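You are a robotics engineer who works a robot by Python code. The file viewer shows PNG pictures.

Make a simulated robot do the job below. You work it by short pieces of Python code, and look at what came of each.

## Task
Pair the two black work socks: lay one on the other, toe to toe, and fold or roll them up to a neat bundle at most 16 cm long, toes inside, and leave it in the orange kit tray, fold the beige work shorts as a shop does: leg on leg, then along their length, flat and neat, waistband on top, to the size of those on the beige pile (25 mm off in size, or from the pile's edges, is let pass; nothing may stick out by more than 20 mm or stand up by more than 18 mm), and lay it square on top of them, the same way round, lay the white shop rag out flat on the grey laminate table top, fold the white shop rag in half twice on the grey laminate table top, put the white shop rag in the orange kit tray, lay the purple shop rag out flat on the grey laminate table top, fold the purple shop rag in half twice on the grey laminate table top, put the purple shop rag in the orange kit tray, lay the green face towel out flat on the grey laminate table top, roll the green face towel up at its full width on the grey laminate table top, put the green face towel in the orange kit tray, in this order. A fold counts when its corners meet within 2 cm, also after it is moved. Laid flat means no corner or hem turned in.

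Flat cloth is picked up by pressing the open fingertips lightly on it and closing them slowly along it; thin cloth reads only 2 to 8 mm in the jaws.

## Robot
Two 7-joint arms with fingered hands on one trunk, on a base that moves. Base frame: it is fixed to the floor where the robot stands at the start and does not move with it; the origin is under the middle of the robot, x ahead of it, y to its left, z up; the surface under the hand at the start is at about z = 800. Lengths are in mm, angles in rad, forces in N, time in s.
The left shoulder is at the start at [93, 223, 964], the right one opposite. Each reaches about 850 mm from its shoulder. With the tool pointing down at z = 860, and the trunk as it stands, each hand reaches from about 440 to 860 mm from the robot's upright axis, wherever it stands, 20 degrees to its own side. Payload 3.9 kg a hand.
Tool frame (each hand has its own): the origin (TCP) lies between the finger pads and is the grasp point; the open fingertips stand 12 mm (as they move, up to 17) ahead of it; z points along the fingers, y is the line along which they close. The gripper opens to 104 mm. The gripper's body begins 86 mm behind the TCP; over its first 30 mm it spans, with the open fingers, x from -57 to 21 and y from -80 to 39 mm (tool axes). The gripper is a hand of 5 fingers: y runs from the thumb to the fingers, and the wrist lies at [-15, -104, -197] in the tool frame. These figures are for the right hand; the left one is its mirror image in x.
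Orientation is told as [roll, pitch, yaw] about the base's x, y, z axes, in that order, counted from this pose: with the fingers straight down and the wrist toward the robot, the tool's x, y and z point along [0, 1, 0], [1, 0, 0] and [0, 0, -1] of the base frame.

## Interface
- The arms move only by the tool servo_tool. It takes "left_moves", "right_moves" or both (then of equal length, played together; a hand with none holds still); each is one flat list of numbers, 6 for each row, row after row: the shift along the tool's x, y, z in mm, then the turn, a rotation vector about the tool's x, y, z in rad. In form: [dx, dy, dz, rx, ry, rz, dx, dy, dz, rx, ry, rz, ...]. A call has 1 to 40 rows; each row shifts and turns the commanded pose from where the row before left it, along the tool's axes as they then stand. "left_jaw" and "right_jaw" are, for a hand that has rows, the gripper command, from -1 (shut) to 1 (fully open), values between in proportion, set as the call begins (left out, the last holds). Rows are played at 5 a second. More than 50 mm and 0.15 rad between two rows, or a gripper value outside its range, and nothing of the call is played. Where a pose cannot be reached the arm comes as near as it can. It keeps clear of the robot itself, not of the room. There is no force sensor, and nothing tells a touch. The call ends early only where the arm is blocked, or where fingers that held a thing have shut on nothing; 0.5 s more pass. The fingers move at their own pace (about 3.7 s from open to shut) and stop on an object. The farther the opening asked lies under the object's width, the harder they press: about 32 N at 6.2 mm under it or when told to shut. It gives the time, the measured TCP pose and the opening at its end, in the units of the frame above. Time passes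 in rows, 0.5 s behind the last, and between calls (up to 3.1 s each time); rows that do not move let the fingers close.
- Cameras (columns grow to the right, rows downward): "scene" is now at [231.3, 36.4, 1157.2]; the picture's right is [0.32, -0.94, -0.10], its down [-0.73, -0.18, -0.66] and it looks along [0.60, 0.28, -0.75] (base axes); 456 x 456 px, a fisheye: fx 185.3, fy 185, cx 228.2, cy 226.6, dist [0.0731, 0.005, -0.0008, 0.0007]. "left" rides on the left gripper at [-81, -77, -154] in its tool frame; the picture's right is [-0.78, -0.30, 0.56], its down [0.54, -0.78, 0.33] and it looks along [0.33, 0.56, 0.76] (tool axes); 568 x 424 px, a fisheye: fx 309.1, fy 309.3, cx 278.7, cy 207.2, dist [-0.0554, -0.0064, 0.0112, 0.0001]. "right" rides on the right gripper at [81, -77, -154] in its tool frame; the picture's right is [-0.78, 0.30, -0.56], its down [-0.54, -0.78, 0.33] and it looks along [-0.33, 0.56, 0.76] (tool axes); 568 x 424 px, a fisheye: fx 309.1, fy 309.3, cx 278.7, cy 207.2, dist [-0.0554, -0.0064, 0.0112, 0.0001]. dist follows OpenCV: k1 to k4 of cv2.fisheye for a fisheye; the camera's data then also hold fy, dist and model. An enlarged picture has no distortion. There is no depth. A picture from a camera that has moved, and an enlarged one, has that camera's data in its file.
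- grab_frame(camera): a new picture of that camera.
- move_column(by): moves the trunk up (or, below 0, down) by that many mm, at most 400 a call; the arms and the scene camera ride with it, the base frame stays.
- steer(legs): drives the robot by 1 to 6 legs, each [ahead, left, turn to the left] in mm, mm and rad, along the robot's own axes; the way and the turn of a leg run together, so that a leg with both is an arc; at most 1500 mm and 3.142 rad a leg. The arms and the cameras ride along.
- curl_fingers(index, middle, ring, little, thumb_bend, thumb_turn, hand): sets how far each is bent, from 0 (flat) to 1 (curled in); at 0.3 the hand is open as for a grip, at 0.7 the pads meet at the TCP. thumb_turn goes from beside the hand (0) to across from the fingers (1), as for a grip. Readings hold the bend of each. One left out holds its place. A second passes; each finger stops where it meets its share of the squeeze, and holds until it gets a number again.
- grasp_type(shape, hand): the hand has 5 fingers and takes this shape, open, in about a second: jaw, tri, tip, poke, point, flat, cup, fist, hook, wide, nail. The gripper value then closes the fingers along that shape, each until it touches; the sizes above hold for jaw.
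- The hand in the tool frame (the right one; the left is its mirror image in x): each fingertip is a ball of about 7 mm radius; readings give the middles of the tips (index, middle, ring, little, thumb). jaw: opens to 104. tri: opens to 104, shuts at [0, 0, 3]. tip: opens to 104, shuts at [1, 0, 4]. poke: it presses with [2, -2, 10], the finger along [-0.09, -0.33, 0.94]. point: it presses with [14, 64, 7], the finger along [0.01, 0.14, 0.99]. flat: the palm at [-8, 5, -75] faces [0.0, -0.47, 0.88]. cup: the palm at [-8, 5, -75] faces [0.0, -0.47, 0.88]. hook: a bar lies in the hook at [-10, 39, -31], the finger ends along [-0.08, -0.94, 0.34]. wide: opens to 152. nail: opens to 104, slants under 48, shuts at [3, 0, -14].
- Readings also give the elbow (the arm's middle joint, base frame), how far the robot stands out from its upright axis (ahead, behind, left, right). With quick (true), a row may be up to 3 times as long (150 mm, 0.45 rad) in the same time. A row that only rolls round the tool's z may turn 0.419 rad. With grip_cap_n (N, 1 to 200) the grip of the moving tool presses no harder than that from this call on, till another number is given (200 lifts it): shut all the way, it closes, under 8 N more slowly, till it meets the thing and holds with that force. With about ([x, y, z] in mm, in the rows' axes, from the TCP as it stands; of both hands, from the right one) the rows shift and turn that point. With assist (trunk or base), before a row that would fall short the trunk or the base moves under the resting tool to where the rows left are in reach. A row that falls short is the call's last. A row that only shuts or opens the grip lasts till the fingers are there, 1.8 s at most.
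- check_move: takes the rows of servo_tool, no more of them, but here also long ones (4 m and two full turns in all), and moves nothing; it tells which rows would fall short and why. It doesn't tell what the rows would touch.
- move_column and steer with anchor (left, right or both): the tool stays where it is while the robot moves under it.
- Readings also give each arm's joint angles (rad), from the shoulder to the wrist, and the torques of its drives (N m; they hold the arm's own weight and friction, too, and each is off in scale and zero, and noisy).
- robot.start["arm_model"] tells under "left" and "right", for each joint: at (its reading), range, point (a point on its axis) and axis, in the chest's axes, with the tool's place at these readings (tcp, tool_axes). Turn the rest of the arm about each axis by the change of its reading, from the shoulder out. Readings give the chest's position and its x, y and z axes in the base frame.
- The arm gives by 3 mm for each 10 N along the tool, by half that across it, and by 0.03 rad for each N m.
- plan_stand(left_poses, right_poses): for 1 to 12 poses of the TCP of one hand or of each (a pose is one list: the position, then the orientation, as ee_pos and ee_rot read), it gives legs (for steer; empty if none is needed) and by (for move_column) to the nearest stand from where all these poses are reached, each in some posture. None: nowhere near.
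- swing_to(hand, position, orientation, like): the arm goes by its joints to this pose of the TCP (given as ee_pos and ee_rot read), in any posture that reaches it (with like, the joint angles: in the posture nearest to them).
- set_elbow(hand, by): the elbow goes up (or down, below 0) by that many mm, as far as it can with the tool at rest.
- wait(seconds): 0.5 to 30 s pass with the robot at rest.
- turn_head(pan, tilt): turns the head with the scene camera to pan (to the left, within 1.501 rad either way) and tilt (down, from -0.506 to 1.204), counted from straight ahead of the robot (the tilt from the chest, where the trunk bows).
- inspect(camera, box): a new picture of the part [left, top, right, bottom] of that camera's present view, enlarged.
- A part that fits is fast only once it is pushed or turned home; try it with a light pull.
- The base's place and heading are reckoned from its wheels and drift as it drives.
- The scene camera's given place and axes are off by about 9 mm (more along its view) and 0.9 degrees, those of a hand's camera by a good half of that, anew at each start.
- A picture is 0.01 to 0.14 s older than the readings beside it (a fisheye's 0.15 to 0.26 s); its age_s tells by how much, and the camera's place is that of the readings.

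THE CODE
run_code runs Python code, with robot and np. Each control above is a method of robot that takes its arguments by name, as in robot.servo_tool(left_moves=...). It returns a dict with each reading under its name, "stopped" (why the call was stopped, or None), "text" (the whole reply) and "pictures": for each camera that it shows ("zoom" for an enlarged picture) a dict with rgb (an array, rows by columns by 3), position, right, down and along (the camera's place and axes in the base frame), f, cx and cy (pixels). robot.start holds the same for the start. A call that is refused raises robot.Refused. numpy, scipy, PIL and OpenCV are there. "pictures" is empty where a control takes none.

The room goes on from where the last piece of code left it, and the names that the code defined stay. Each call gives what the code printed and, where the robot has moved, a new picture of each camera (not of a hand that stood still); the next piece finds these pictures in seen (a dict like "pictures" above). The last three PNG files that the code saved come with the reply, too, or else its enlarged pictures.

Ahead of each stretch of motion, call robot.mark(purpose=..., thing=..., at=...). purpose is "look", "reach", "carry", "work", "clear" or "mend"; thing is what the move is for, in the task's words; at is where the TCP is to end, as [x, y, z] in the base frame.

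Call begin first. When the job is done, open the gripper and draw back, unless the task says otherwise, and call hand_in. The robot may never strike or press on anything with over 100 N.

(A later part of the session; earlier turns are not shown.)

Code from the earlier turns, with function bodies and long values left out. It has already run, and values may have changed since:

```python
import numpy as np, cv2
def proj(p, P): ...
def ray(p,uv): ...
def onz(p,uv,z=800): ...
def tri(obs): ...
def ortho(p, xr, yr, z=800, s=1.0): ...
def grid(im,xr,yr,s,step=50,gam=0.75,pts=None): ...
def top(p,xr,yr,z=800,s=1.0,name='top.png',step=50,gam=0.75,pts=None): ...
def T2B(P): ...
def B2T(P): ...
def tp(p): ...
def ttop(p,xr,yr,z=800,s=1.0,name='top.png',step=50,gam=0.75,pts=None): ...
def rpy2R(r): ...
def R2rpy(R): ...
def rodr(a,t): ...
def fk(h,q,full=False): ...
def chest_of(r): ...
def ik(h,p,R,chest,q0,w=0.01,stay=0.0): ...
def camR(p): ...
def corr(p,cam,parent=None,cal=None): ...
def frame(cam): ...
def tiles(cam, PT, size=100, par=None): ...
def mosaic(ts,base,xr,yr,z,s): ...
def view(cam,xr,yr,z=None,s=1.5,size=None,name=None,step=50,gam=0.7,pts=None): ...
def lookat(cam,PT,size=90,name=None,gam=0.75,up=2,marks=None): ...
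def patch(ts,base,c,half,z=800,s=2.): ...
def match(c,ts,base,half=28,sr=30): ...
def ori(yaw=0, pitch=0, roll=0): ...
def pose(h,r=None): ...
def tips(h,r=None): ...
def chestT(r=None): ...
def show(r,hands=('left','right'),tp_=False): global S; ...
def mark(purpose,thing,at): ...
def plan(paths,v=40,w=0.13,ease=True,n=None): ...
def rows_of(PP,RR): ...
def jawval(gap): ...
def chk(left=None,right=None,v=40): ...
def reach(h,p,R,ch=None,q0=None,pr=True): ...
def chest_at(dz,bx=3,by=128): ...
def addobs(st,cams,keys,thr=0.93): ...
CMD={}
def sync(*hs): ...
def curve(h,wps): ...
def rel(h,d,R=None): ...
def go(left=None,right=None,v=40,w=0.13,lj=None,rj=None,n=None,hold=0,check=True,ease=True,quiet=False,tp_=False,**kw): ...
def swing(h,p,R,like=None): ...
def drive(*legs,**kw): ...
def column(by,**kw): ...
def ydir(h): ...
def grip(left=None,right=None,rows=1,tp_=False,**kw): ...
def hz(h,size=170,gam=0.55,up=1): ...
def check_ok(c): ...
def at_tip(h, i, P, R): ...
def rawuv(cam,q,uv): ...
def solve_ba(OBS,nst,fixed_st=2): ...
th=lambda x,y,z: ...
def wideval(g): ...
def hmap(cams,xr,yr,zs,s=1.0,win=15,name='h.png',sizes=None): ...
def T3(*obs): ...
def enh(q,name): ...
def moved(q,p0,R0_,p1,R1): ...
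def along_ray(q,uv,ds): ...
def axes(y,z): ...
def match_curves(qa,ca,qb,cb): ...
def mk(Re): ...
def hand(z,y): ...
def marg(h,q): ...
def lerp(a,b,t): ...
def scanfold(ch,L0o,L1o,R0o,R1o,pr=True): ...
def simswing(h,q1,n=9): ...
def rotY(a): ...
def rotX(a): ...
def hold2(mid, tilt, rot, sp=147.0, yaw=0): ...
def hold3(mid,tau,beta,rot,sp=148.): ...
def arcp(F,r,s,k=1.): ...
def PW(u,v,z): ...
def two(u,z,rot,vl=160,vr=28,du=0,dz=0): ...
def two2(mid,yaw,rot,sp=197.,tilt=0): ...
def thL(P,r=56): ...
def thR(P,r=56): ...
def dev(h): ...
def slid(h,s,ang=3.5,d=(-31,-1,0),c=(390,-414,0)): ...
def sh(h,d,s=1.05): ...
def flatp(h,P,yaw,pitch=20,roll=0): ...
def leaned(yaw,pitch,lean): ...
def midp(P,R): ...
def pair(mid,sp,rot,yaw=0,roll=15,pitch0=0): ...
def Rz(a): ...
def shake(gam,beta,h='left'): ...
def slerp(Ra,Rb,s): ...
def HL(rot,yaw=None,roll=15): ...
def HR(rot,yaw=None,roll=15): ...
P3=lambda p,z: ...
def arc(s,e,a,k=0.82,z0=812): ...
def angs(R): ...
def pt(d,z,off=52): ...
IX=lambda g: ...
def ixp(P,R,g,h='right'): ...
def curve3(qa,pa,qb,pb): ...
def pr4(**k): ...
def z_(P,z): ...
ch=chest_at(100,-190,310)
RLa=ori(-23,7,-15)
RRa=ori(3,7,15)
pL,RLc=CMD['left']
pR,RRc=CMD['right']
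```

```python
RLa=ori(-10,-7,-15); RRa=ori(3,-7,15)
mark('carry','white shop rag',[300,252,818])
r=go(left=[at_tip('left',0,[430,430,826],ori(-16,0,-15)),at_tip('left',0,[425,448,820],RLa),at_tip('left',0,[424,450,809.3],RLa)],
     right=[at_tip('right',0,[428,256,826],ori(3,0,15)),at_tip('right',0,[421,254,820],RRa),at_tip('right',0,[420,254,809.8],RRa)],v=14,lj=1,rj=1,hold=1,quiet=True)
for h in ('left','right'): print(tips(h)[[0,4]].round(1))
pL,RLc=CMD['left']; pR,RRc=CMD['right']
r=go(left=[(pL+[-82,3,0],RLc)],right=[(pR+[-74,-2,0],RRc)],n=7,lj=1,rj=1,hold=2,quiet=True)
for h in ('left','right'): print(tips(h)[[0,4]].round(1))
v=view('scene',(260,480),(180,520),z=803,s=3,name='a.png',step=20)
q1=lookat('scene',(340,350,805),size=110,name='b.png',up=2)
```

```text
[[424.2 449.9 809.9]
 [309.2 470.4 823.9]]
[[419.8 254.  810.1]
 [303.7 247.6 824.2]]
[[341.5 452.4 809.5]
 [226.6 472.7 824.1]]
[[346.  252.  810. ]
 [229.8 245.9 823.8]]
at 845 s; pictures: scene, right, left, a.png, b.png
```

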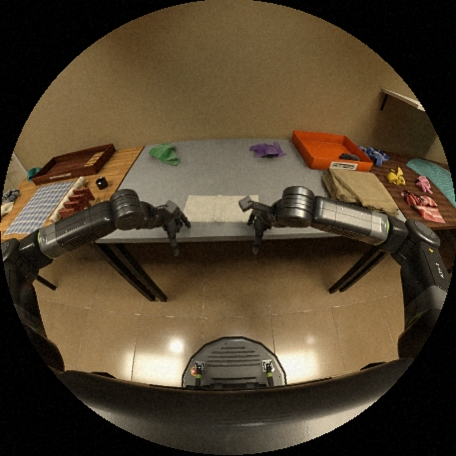

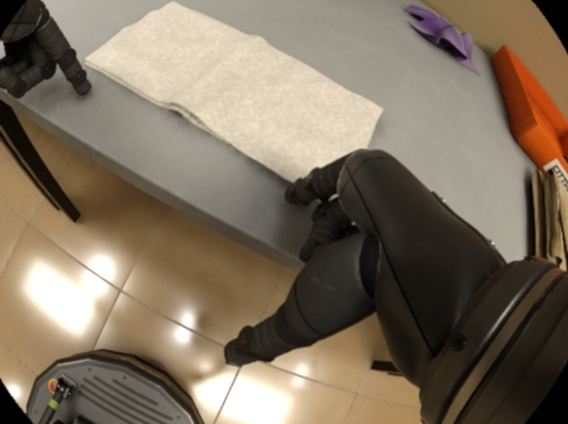

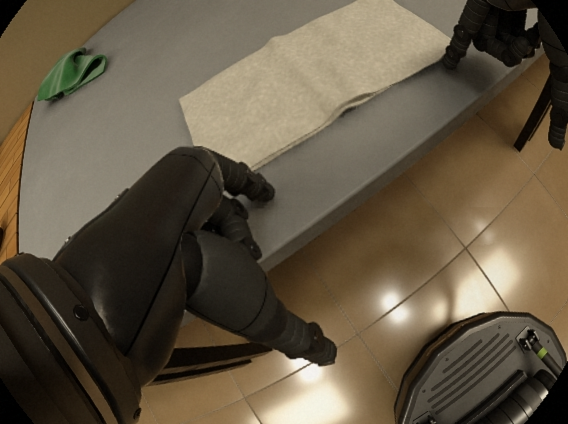

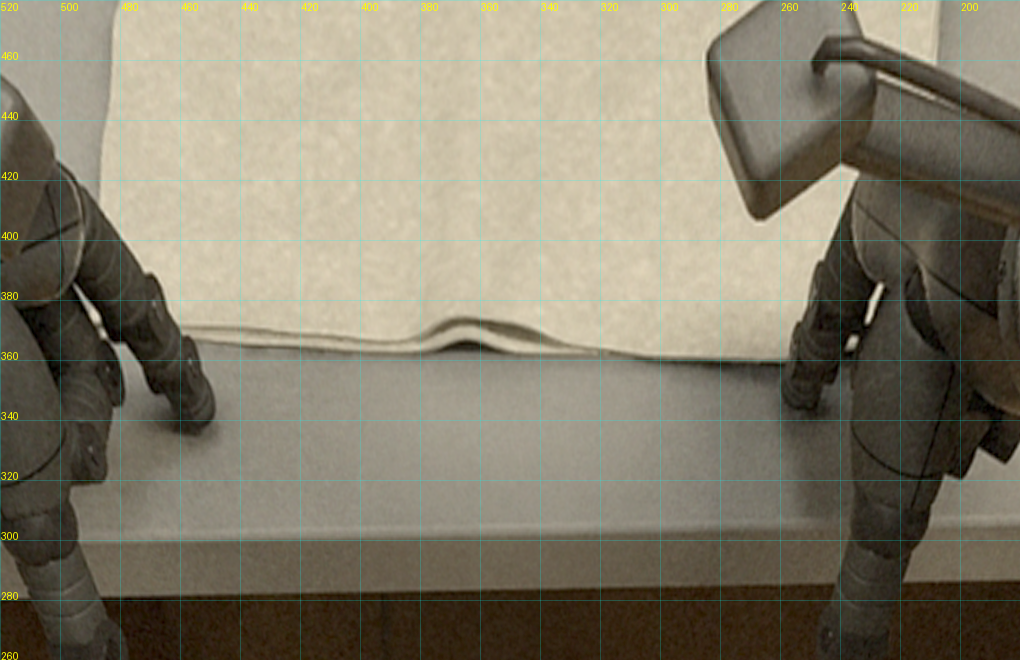

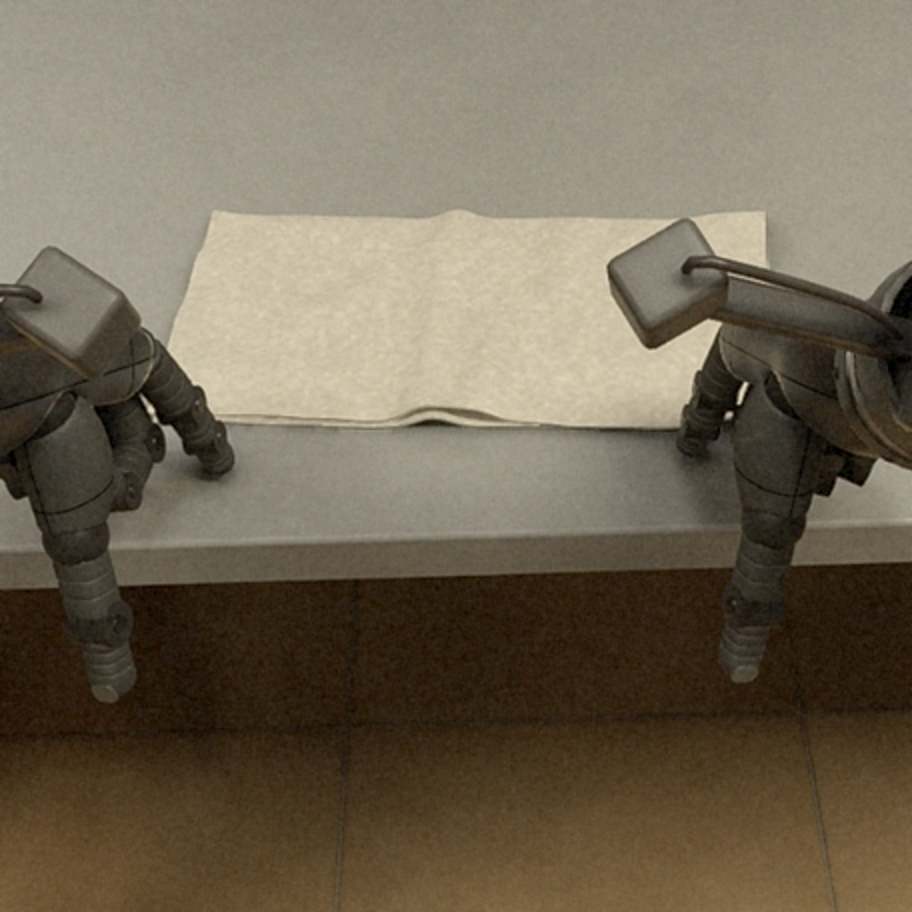

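```python
q1=lookat('scene',(420,350,805),size=110,name='a.png',up=2)
q2=lookat('right',(420,380,805),size=330,name='b.png',up=2)
q3=lookat('left',(420,330,805),size=330,name='c.png',up=2)
print([k for k in r.keys()]); print(r['text'][-700:])
```

```text
['stopped', 'text', 'time', 'left_ee_pos', 'left_ee_rot', 'left_finger_gap', 'left_shape', 'left_bend', 'left_fingertips', 'left_joint angles', 'left_joint torques', 'left_elbow', 'right_ee_pos', 'right_ee_rot', 'right_finger_gap', 'right_shape', 'right_bend', 'right_fingertips', 'right_joint angles', 'right_joint torques', 'right_elbow', "left joints allow a turn about the tool's z of", "right joints allow a turn about the tool's z of", 'trunk travel left (down, up)', 'robot x, y, heading', 'stands out', 'chest position', 'chest axes', 'head pan, tilt', 'pictures']
s: [[-0.2, 57.2, 2.8], [-8.5, -4.3, -47.5], [-25.9, -7.4, -56.3], [-37.1, -7.9, -62.2], [-0.2, -60.0, 2.4]]
right_joint angles: [1.382, 0.698, -1.401, 2.026, 0.881, -1.269, 1.407]
right_joint torques: [13.3, -0.26, 4.62, 1.87, -0.24, 0.29, 0.19]
right_elbow: [141.0, -63.0, 1001.0]
left joints allow a turn about the tool's z of: [3.491, -2.269]
right joints allow a turn about the tool's z of: [1.92, -3.84]
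trunk travel left (down, up): [-202.0, 190.0]
robot x, y, heading: [-284.7, 227.6, 0.36]
stands out: [540.0, 410.0, 550.0, 490.0]
chest position: [-275.5, 229.2, 1085.0]
chest axes: [[0.9298, 0.3441, -0.1307], [-0.3472, 0.9378, -0.0005], [0.1225, 0.0458, 0.9914]]
head pan, tilt: [0.0, 0.75]
at 849 s; pictures: a.png, b.png, c.png
```

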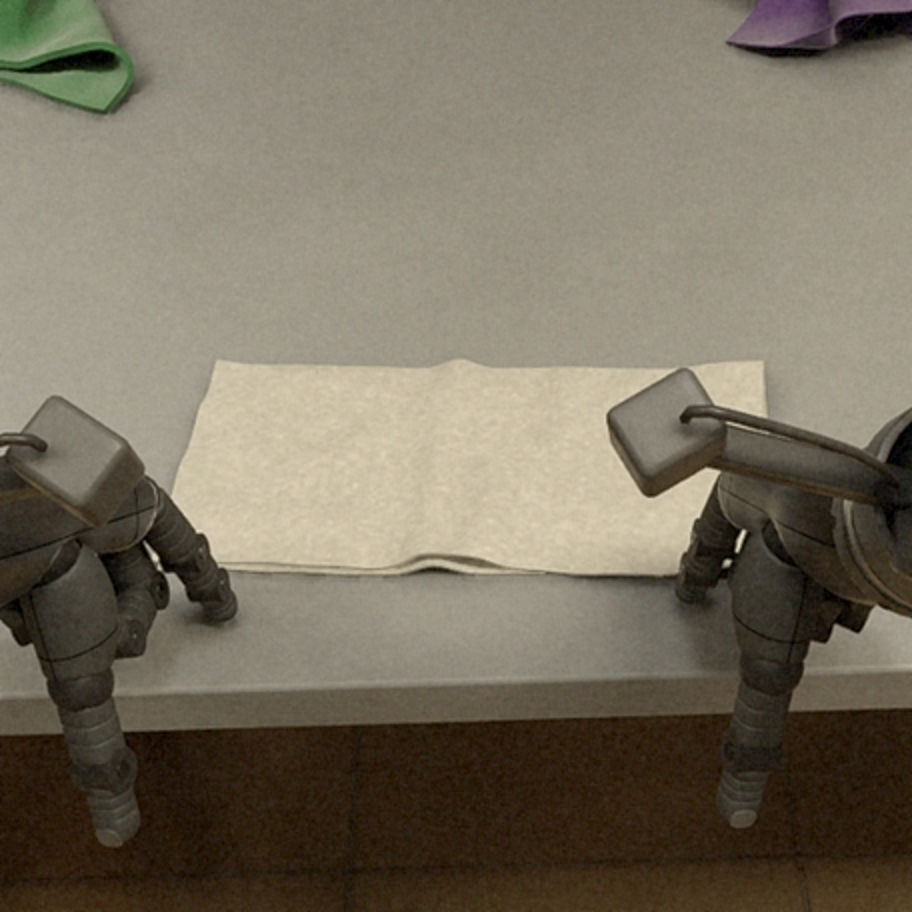

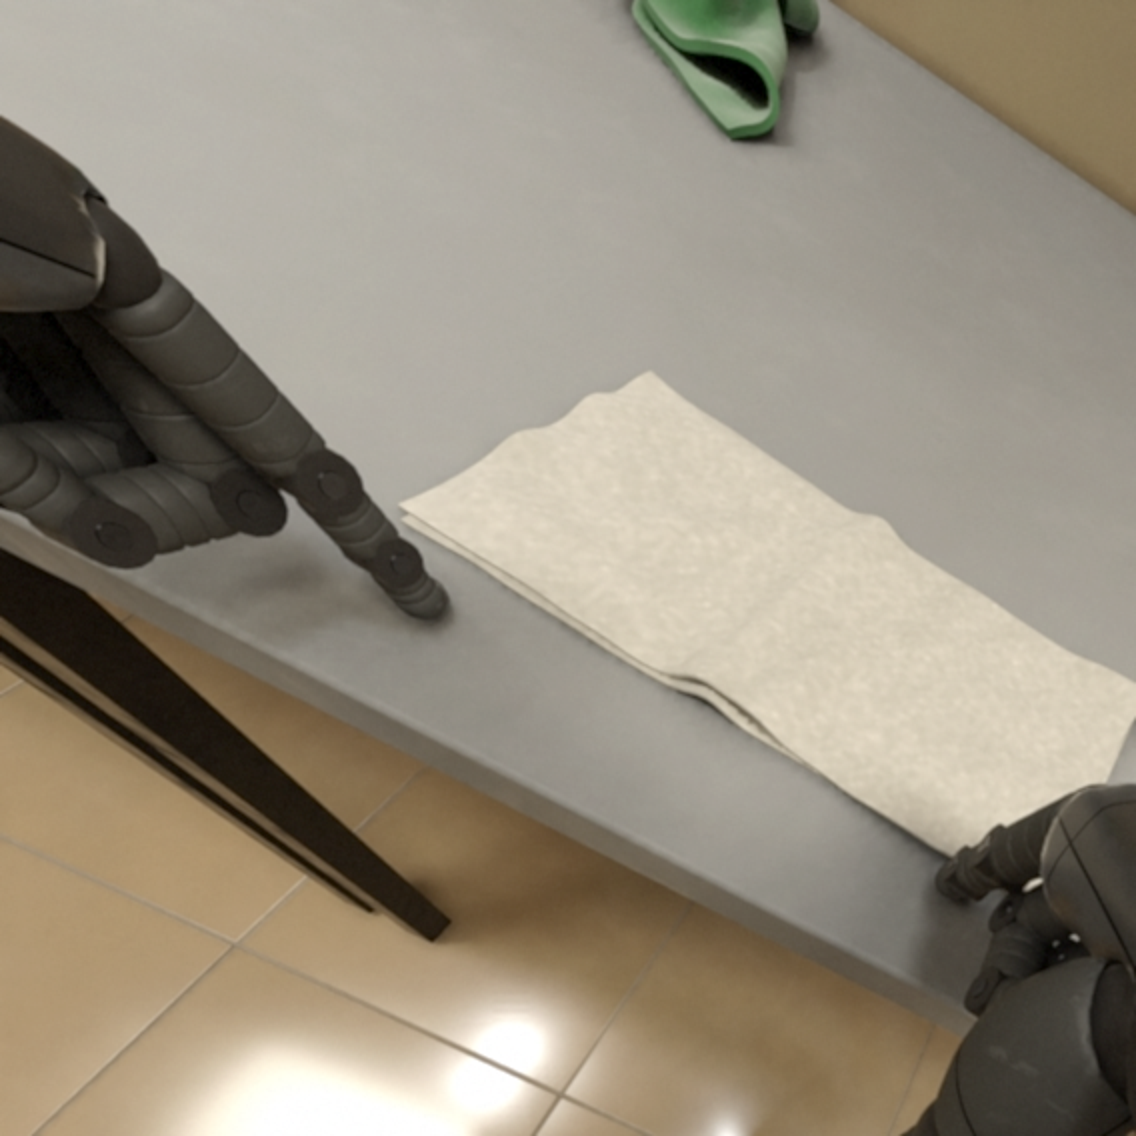

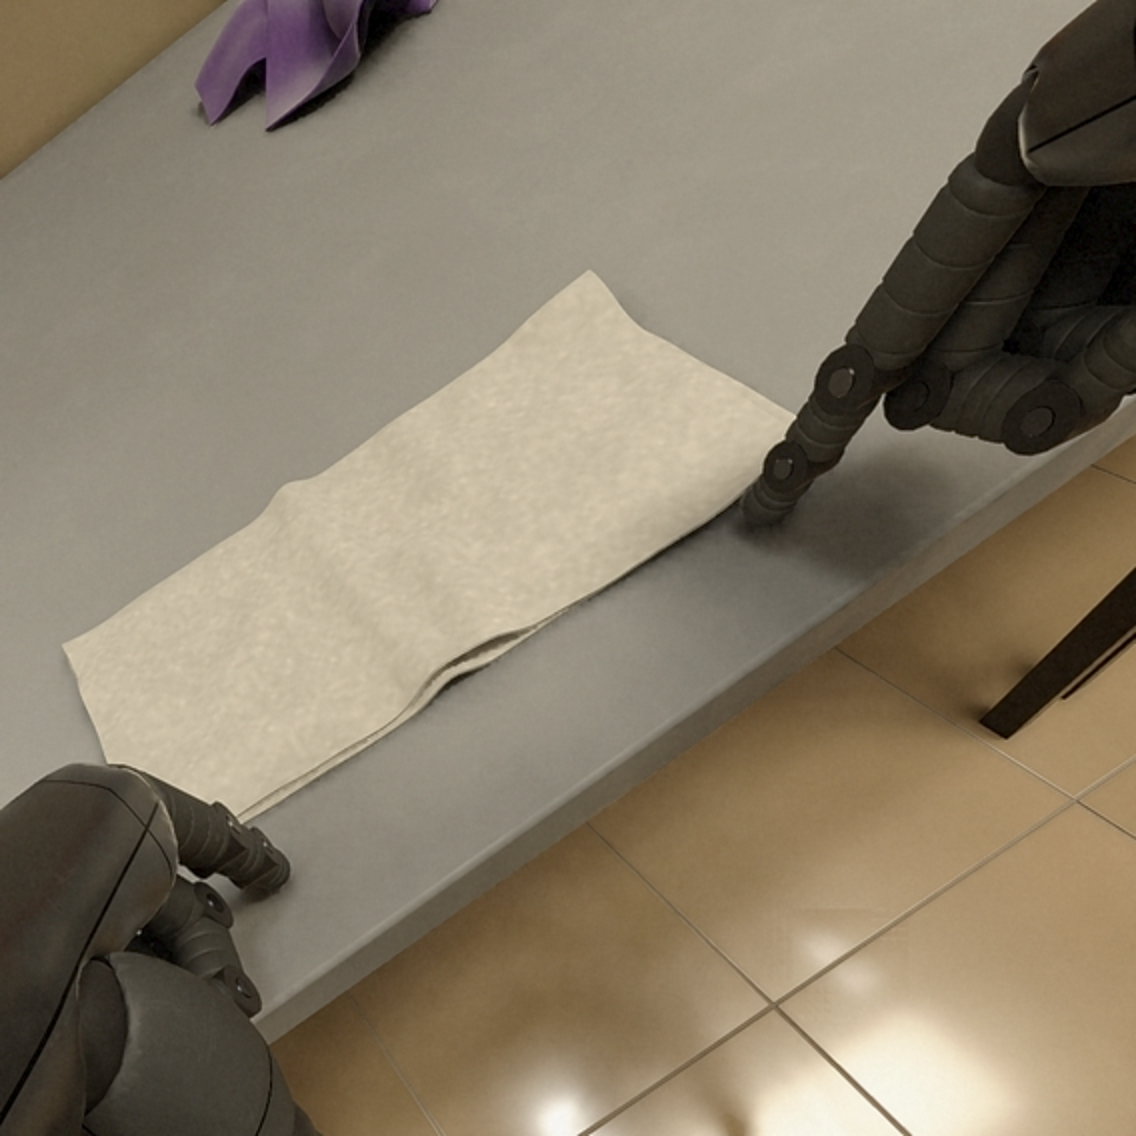

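```python
print('F',T3((q2,(651,371)),(q3,(63,645))),T3((q1,(217,360)),(q2,(651,371)),(q3,(63,645))))
print('K',T3((q1,(763,361)),(q3,(590,269))))
print('O',T3((q2,(875,516)),(q3,(287,483))))
E=curve3(q2,[(500,583),(560,618),(620,656)],q3,[(240,822),(280,798),(330,768),(380,735),(420,708)])
print('table edge');E=curve3(q2,[(400,728),(600,822),(800,922)],q3,[(270,1005),(400,915),(560,810),(700,712),(850,598)])
```

```text
[508.1 477.5 803.5] [0. 0.]
[507.7 477.6 803.5] [0.6 0.3 0.3]
F [508.06 477.53 803.53] [507.72 477.59 803.46]
[486.6 207.7 814.3] [0.1 0.1]
K [486.58 207.74 814.3 ]
[494.9 356.1 810.8] [0.8 0.8]
O [494.92 356.06 810.75]
(500, 583) [337.  410.1 844.4] 0.0
(560, 618) [339.7 394.9 840. ] 0.0
(620, 656) [349.7 385.  823.1] 1.28
table edge
(400, 728) [271.5 367.9 883.5] 1.2
(600, 822) [285.1 343.  852.4] 0.0
(800, 922) [303.8 292.3 806.5] 0.0
at 849 s; pictures: none, as the robot has not moved
```

```python
mark('mend','white shop rag',[362,252,814])
r=go(left=[at_tip('left',0,[360,452,822],RLa),at_tip('left',0,[418,450,820],RLa),at_tip('left',0,[424,450,805.0],RLa)],
     right=[at_tip('right',0,[362,252,822],RRa),at_tip('right',0,[414,254,820],RRa),at_tip('right',0,[420,254,805.3],RRa)],v=22,lj=1,rj=1,hold=1,quiet=True)
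for h in ('left','right'): print(tips(h)[[0,4]].round(1))
```

```text
[[422.9 450.4 808.3]
 [308.3 470.2 821.4]]
[[420.1 254.  807.9]
 [303.9 247.6 821.4]]
at 851 s; pictures: scene, right, left
```

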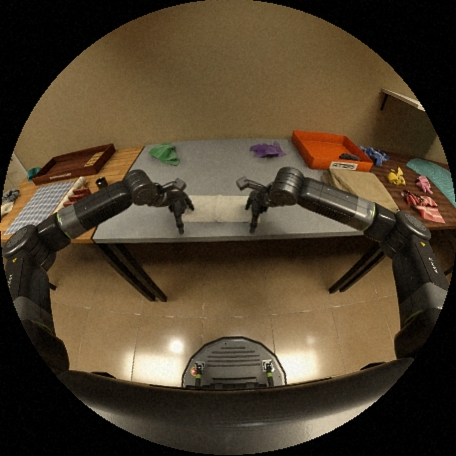

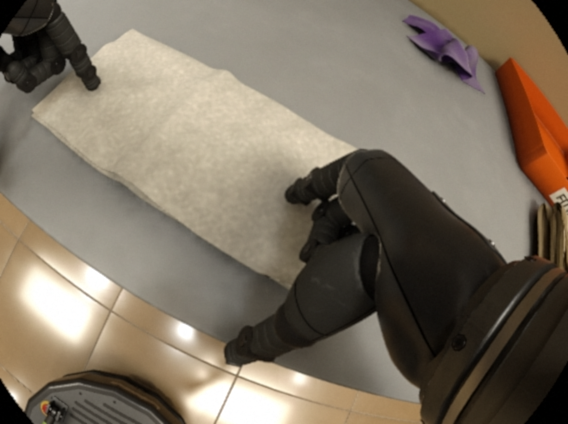

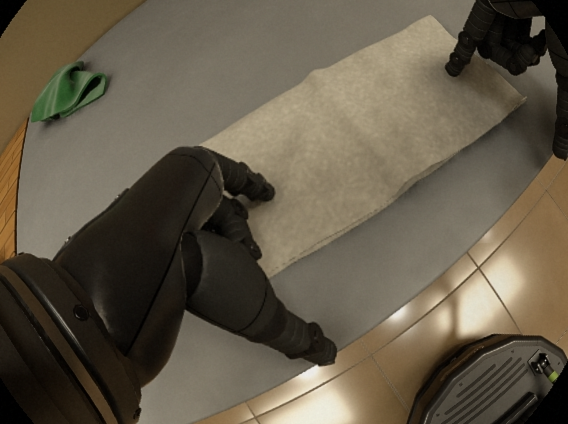

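```python
pL,RLc=CMD['left']; pR,RRc=CMD['right']
mark('carry','white shop rag',pR+[-74,-2,1])
r=go(left=[(pL+[-8,0,1],RLc),(pL+[-82,3,1],RLc)],right=[(pR+[-7,0,0.7],RRc),(pR+[-74,-2,0.7],RRc)],n=8,lj=1,rj=1,hold=2,quiet=True)
for h in ('left','right'): print(tips(h)[[0,4]].round(1))
v=view('scene',(260,480),(180,520),z=801,s=3,name='a.png',step=20)
q1=lookat('scene',(340,350,805),size=110,name='b.png',up=2)
```

```text
[[331.3 452.7 807.8]
 [228.2 473.1 823.2]]
[[343.8 252.9 808.1]
 [231.4 245.9 821.3]]
at 855 s; pictures: scene, right, left, a.png, b.png
```

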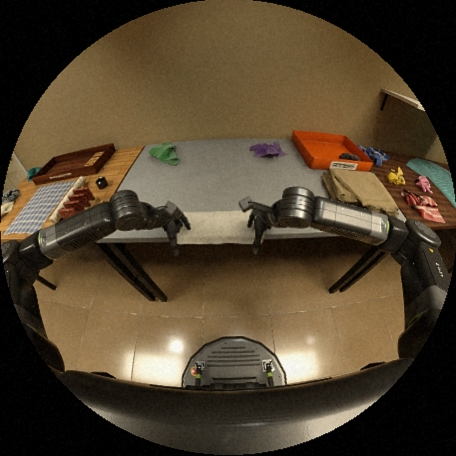

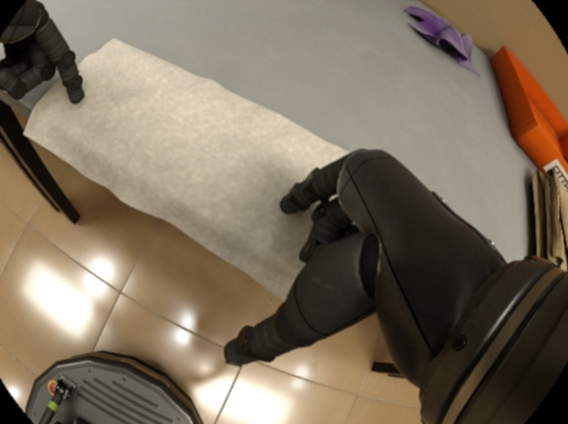

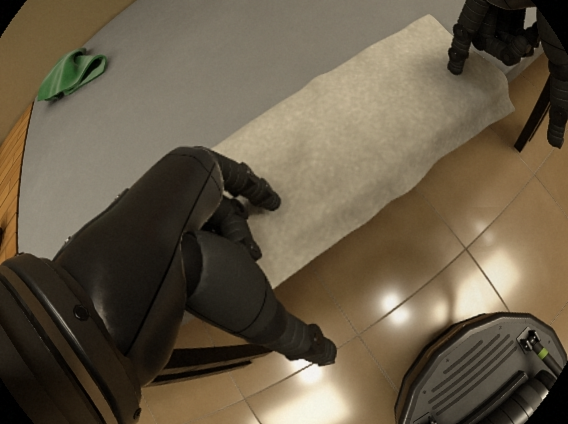

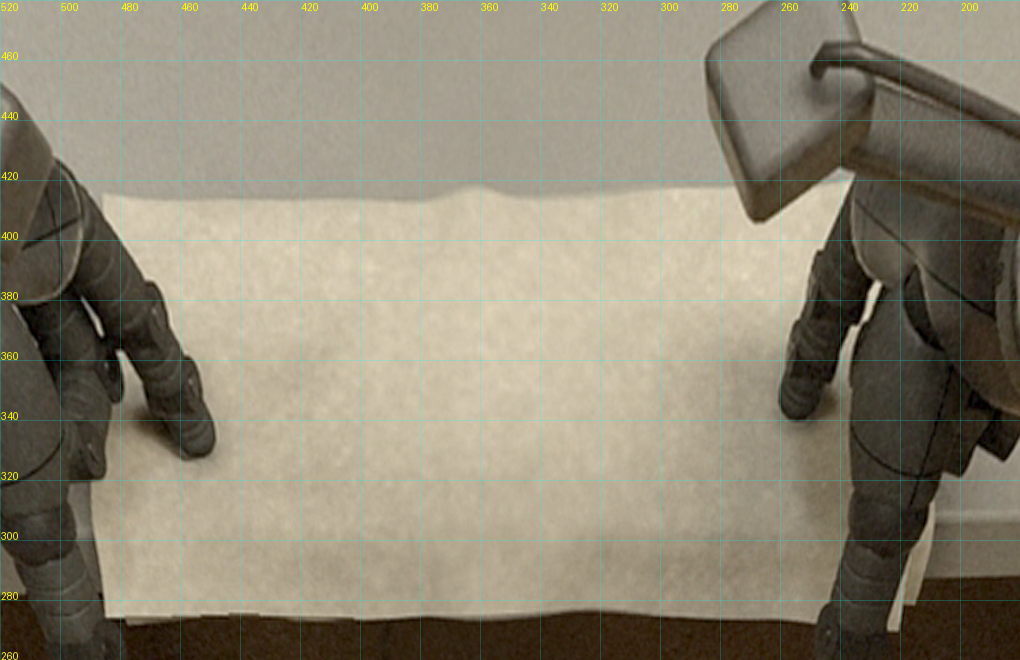

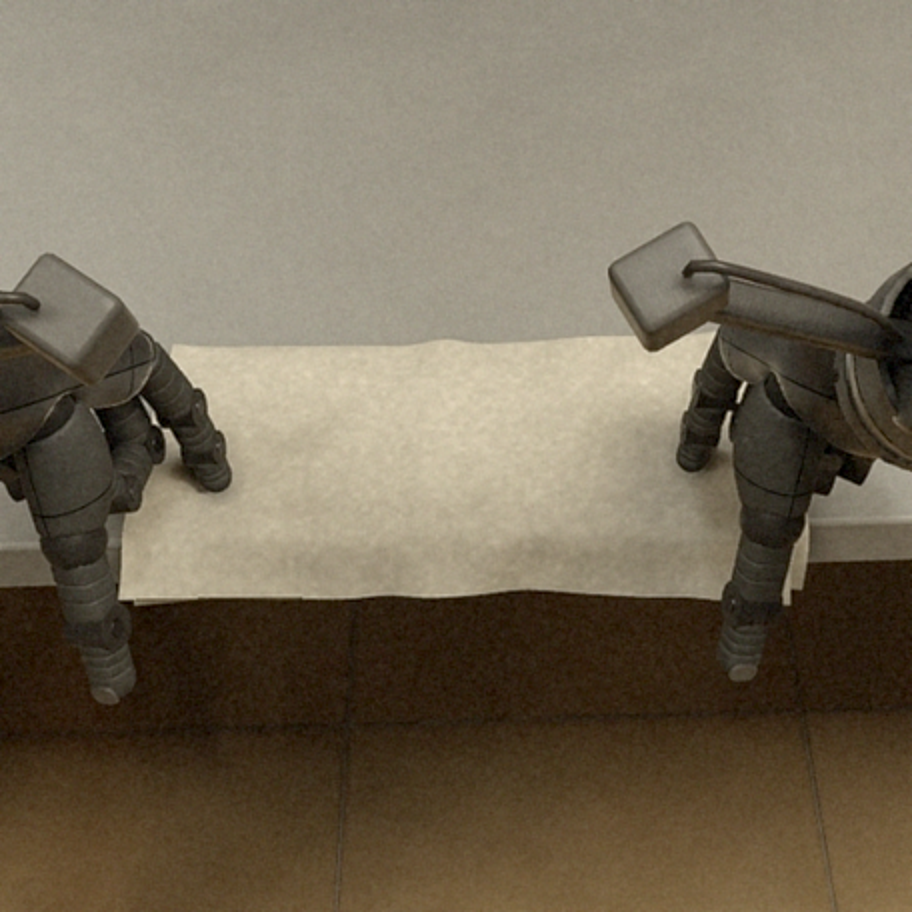

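```python
RRp=ori(80,15,-10); RLp=ori(-88,0,0)
pL,RLc=CMD['left']; pR,RRc=CMD['right']
mark('reach','white shop rag',midp([288,205,835],RRp)[0])
r=go(left=[(pL+[0,0,22],RLc),midp([320,420,875],ori(-35,-3,-10)),midp([390,300,875],ori(-72,0,-3)),midp([410,228,850],RLp)],
     right=[(pR+[0,0,22],RRc),midp([285,225,850],ori(35,3,5)),midp([286,208,845],ori(68,12,-6)),midp([288,205,835],RRp)],v=36,lj=1,rj=1,n=None,hold=0,quiet=True)
r=grip(left=jawval(26),right=jawval(32),rows=2,grip_cap_n=7)
for h in ('left','right'): print(tips(h)[[0,4]].round(1))
q1=lookat('scene',(340,230,805),size=60,name='a.png',up=2)
q2=lookat('right',(310,220,800),size=220,name='b.png',up=2)
q3=lookat('left',(405,220,805),size=200,name='c.png',up=2)
```

```text
t 862.5 stopped None baseT [-190.  311.] 0.011
  left [410.7 228.4 853.2] ypr [-87.9  -0.1   0. ] gap 23.2 q [ 1.56  0.02 -1.33  0.78  1.79 -1.19 -0.88] el [ 182.  522. 1039.]
  right [287.2 204.4 837.9] ypr [ 79.9  15.1 -10. ] gap 30.2 q [ 1.37  0.99 -1.41  1.94  1.72 -0.65 -0.66] el [  48. -175. 1020.]
[[411.5 208.6 848.3]
 [410.  249.1 850.6]]
[[292.3 227.1 840.1]
 [283.  182.8 829. ]]
at 863 s; pictures: scene, right, left, a.png, b.png, c.png
```

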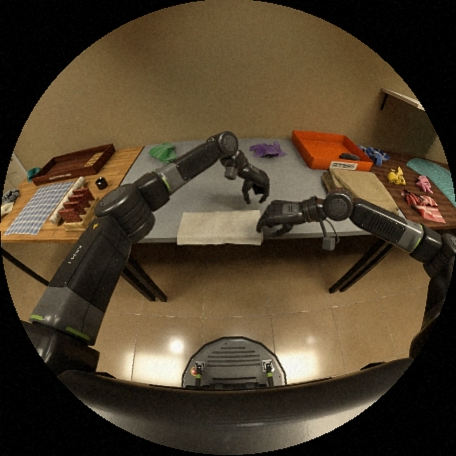

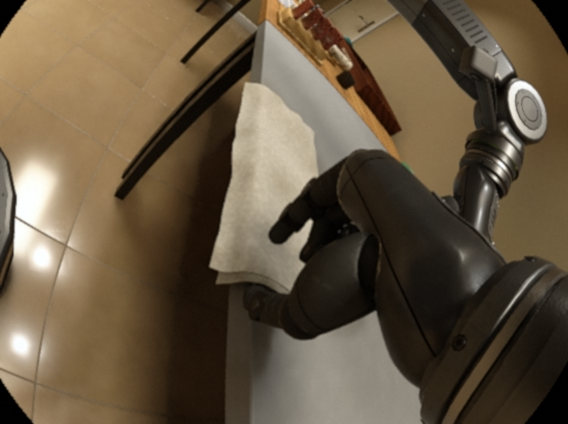

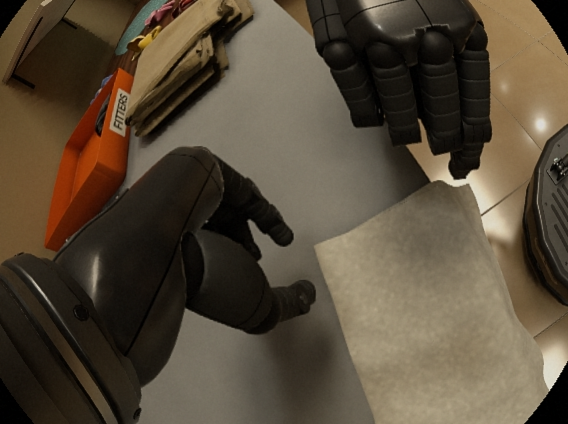

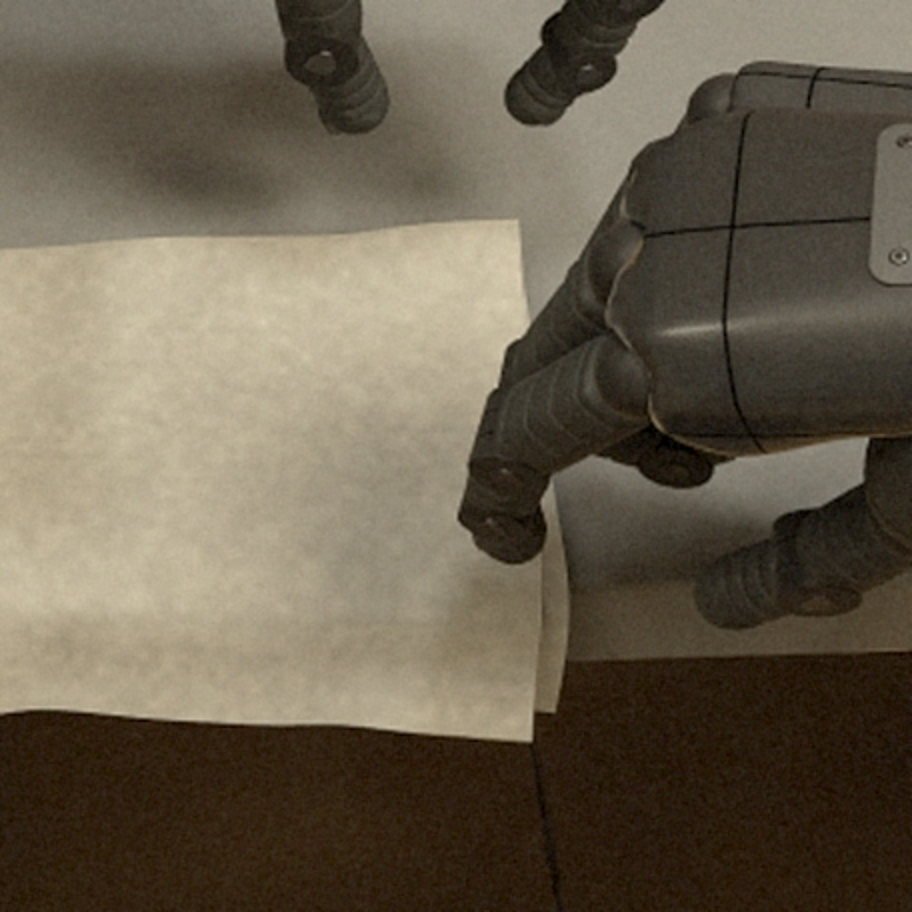

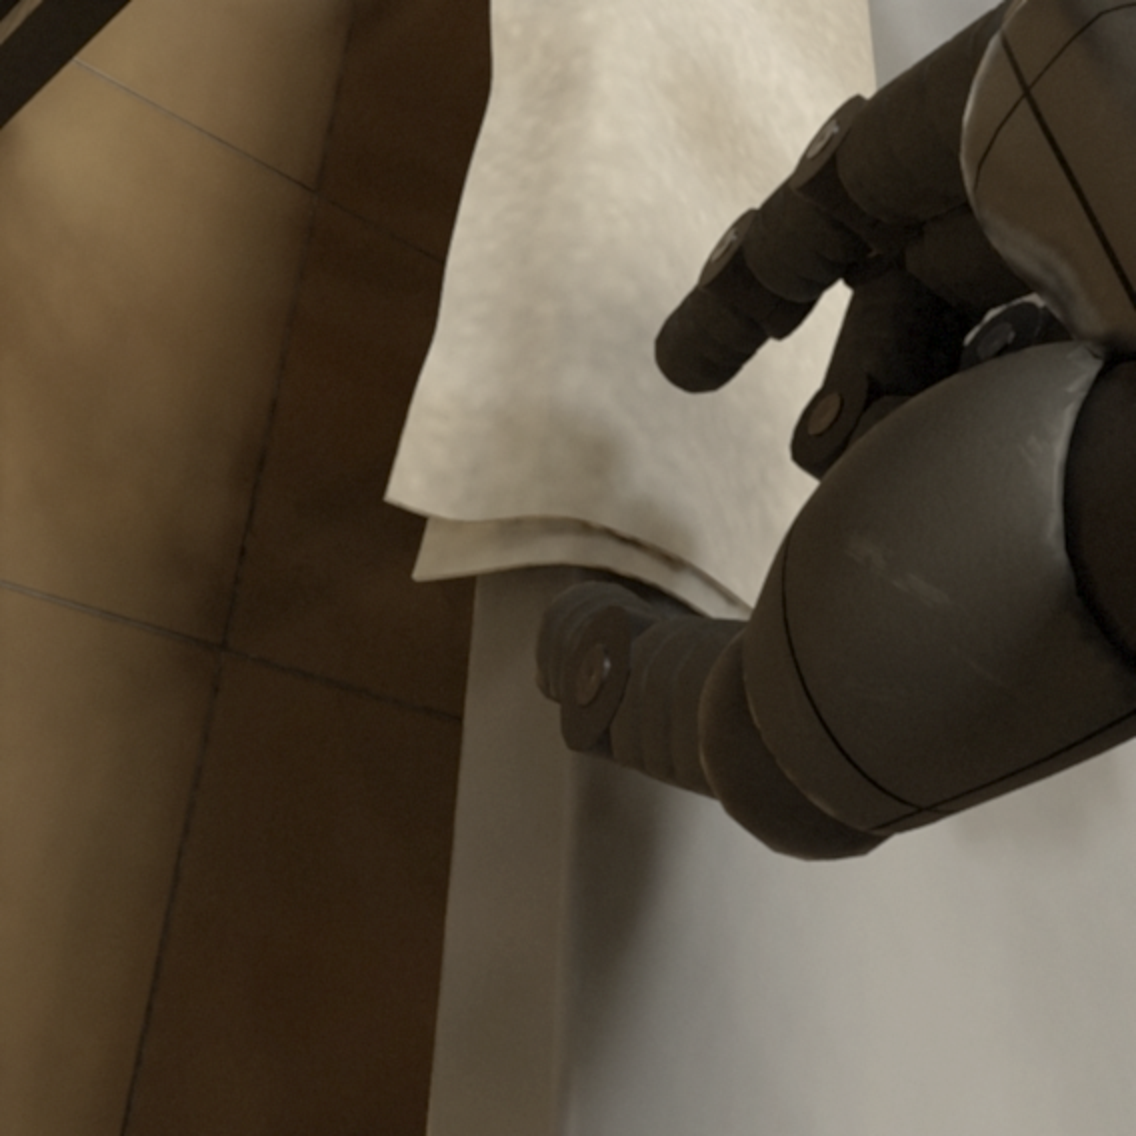

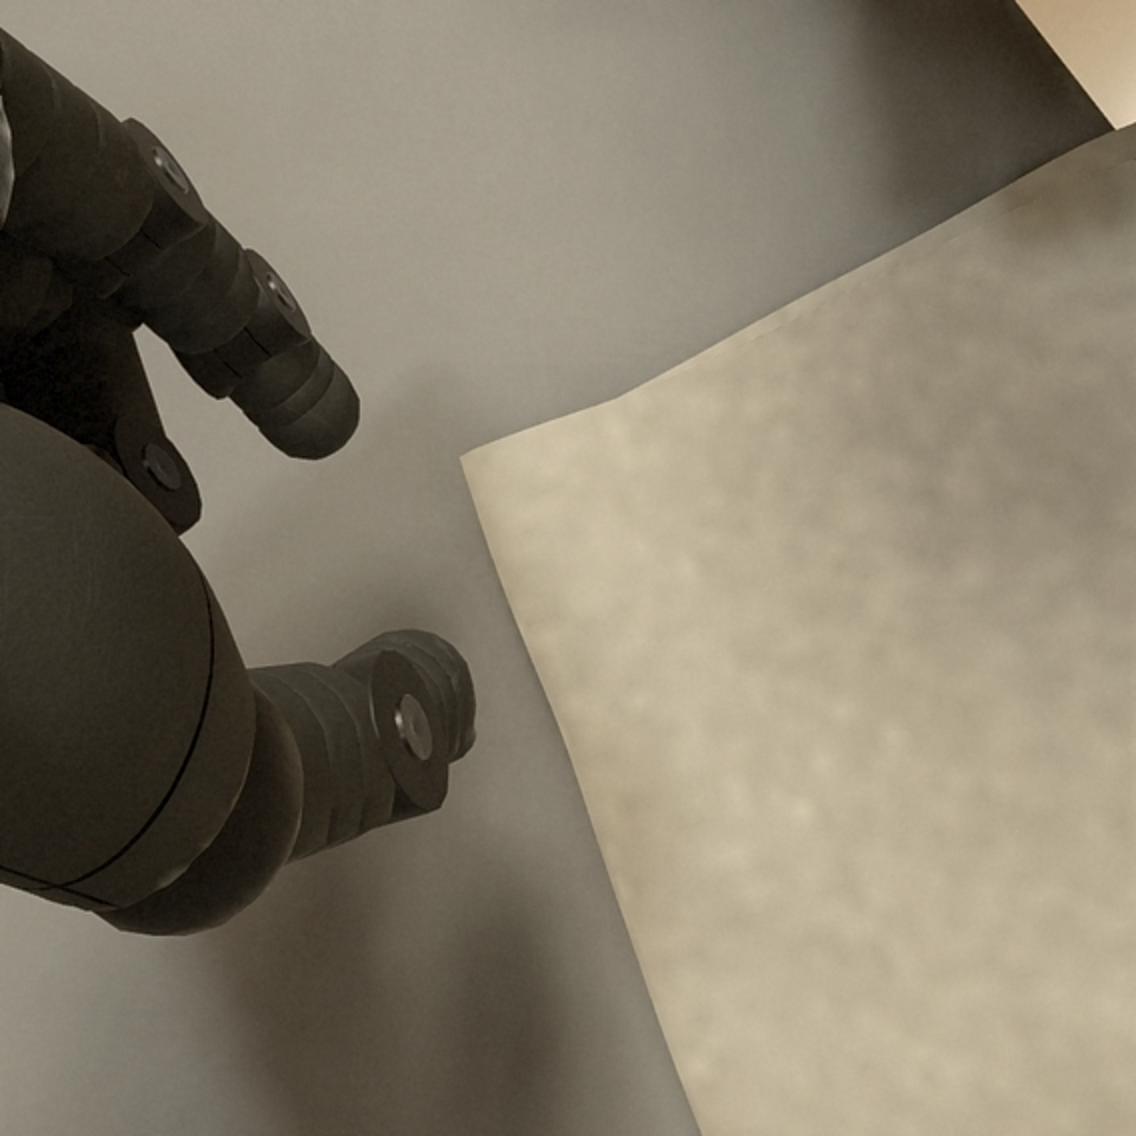

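```python
print('C',T3((q1,(531,741)),(q2,(385,499))))
print('B',T3((q1,(556,712)),(q2,(413,579))))
print('K',T3((q1,(519,220)),(q3,(460,458))))
print('B edge');E=curve3(q2,[(470,574),(530,566),(580,566),(640,580),(700,608)],q1,[(556,712),(563,670),(568,620),(567,570),(562,530),(557,490)])
print('C edge');E=curve3(q2,[(430,513),(490,518),(550,515),(610,528)],q1,[(531,741),(535,690),(540,630),(543,565)])
print('edge',onz(q2,(570,800),798),onz(q2,(563,1100),798))
v=view('scene',(260,480),(180,520),z=801,s=3,name='a.png',step=20)
```

```text
[280.  218.2 780.9] [0.5 0.5]
C [279.97 218.18 780.93]
[292.3 210.4 774. ] [0.4 0.4]
B [292.31 210.36 773.99]
[407.2 209.4 813. ] [0.1 0.1]
K [407.24 209.4  813.05]
B edge
(470, 574) [296.3 209.7 783.5] 0.0
(530, 566) [300.7 209.4 793.5] 0.01
(580, 566) [306.3 209.3 799.6] 0.1
(640, 580) [316.8 209.2 803.1] 0.06
(700, 608) [331.5 208.8 803.3] 0.02
C edge
(430, 513) [286.7 217.2 783.7] 0.05
(490, 518) [293.7 216.4 790.8] 0.02
(550, 515) [299.3 216.  799.4] 0.04
(610, 528) [308.1 215.1 804.5] 0.04
edge [308.06 173.11 798.  ] [309.43 135.32 798.  ]
at 863 s; pictures: a.png
```

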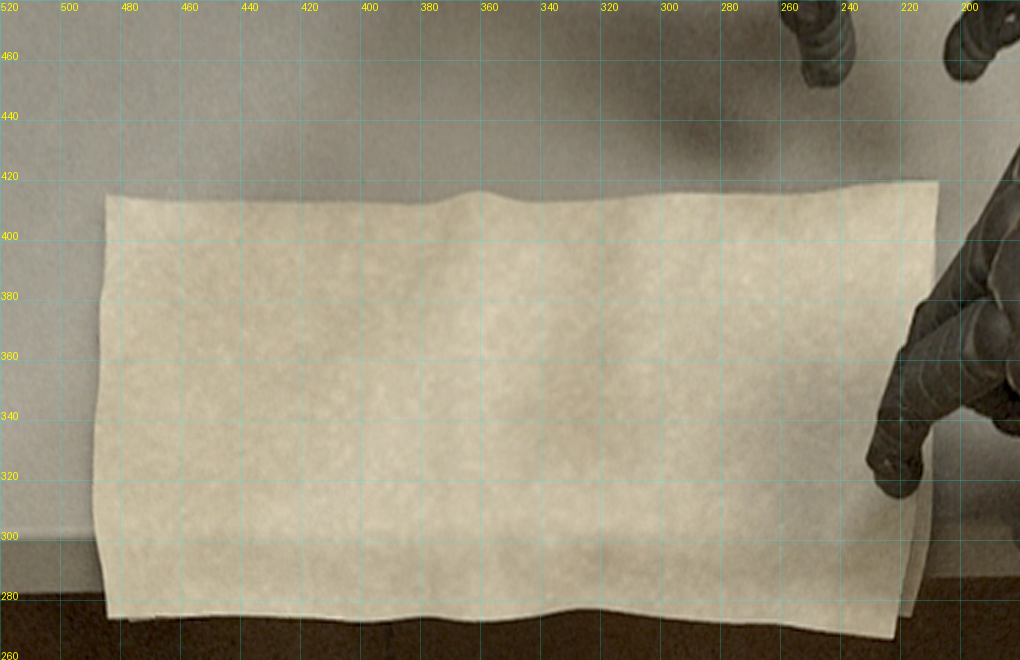

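```python
RLk=ori(-84,-6,0)
P=np.array([398.5,218,810.6])
mark('reach','white shop rag',midp(P,RLk)[0])
r=go(left=[midp(P+[3,0,18],RLk),midp(P,RLk)],v=14,hold=2,quiet=True)
print(tips('left')[[0,4]].round(1))
q3=lookat('left',(400,218,806),size=130,name='a.png',up=2)
r=go(left=[midp(P+[0,2,0.5],RLk)],n=2,lj=-1,hold=7,grip_cap_n=7)
print(tips('left')[[0,4]].round(1))
q3=lookat('left',(400,218,806),size=130,name='b.png',up=2)
q1=lookat('scene',(400,220,805),size=30,name='c.png',up=2)
```

```text
[[401.  198.5 807.9]
 [396.8 238.4 814.5]]
t 866.3 stopped None baseT [-190.  311.] 0.011
  left [398.9 220.  814.7] ypr [-84.1  -6.2   0.2] gap 0.0 q [ 1.53 -0.01 -1.41  0.81  1.68 -1.15 -0.74] el [ 179.  510. 1028.]
[[398.3 215.9 810.3]
 [399.1 225.8 811.1]]
at 866 s; pictures: scene, left, a.png, b.png, c.png
```

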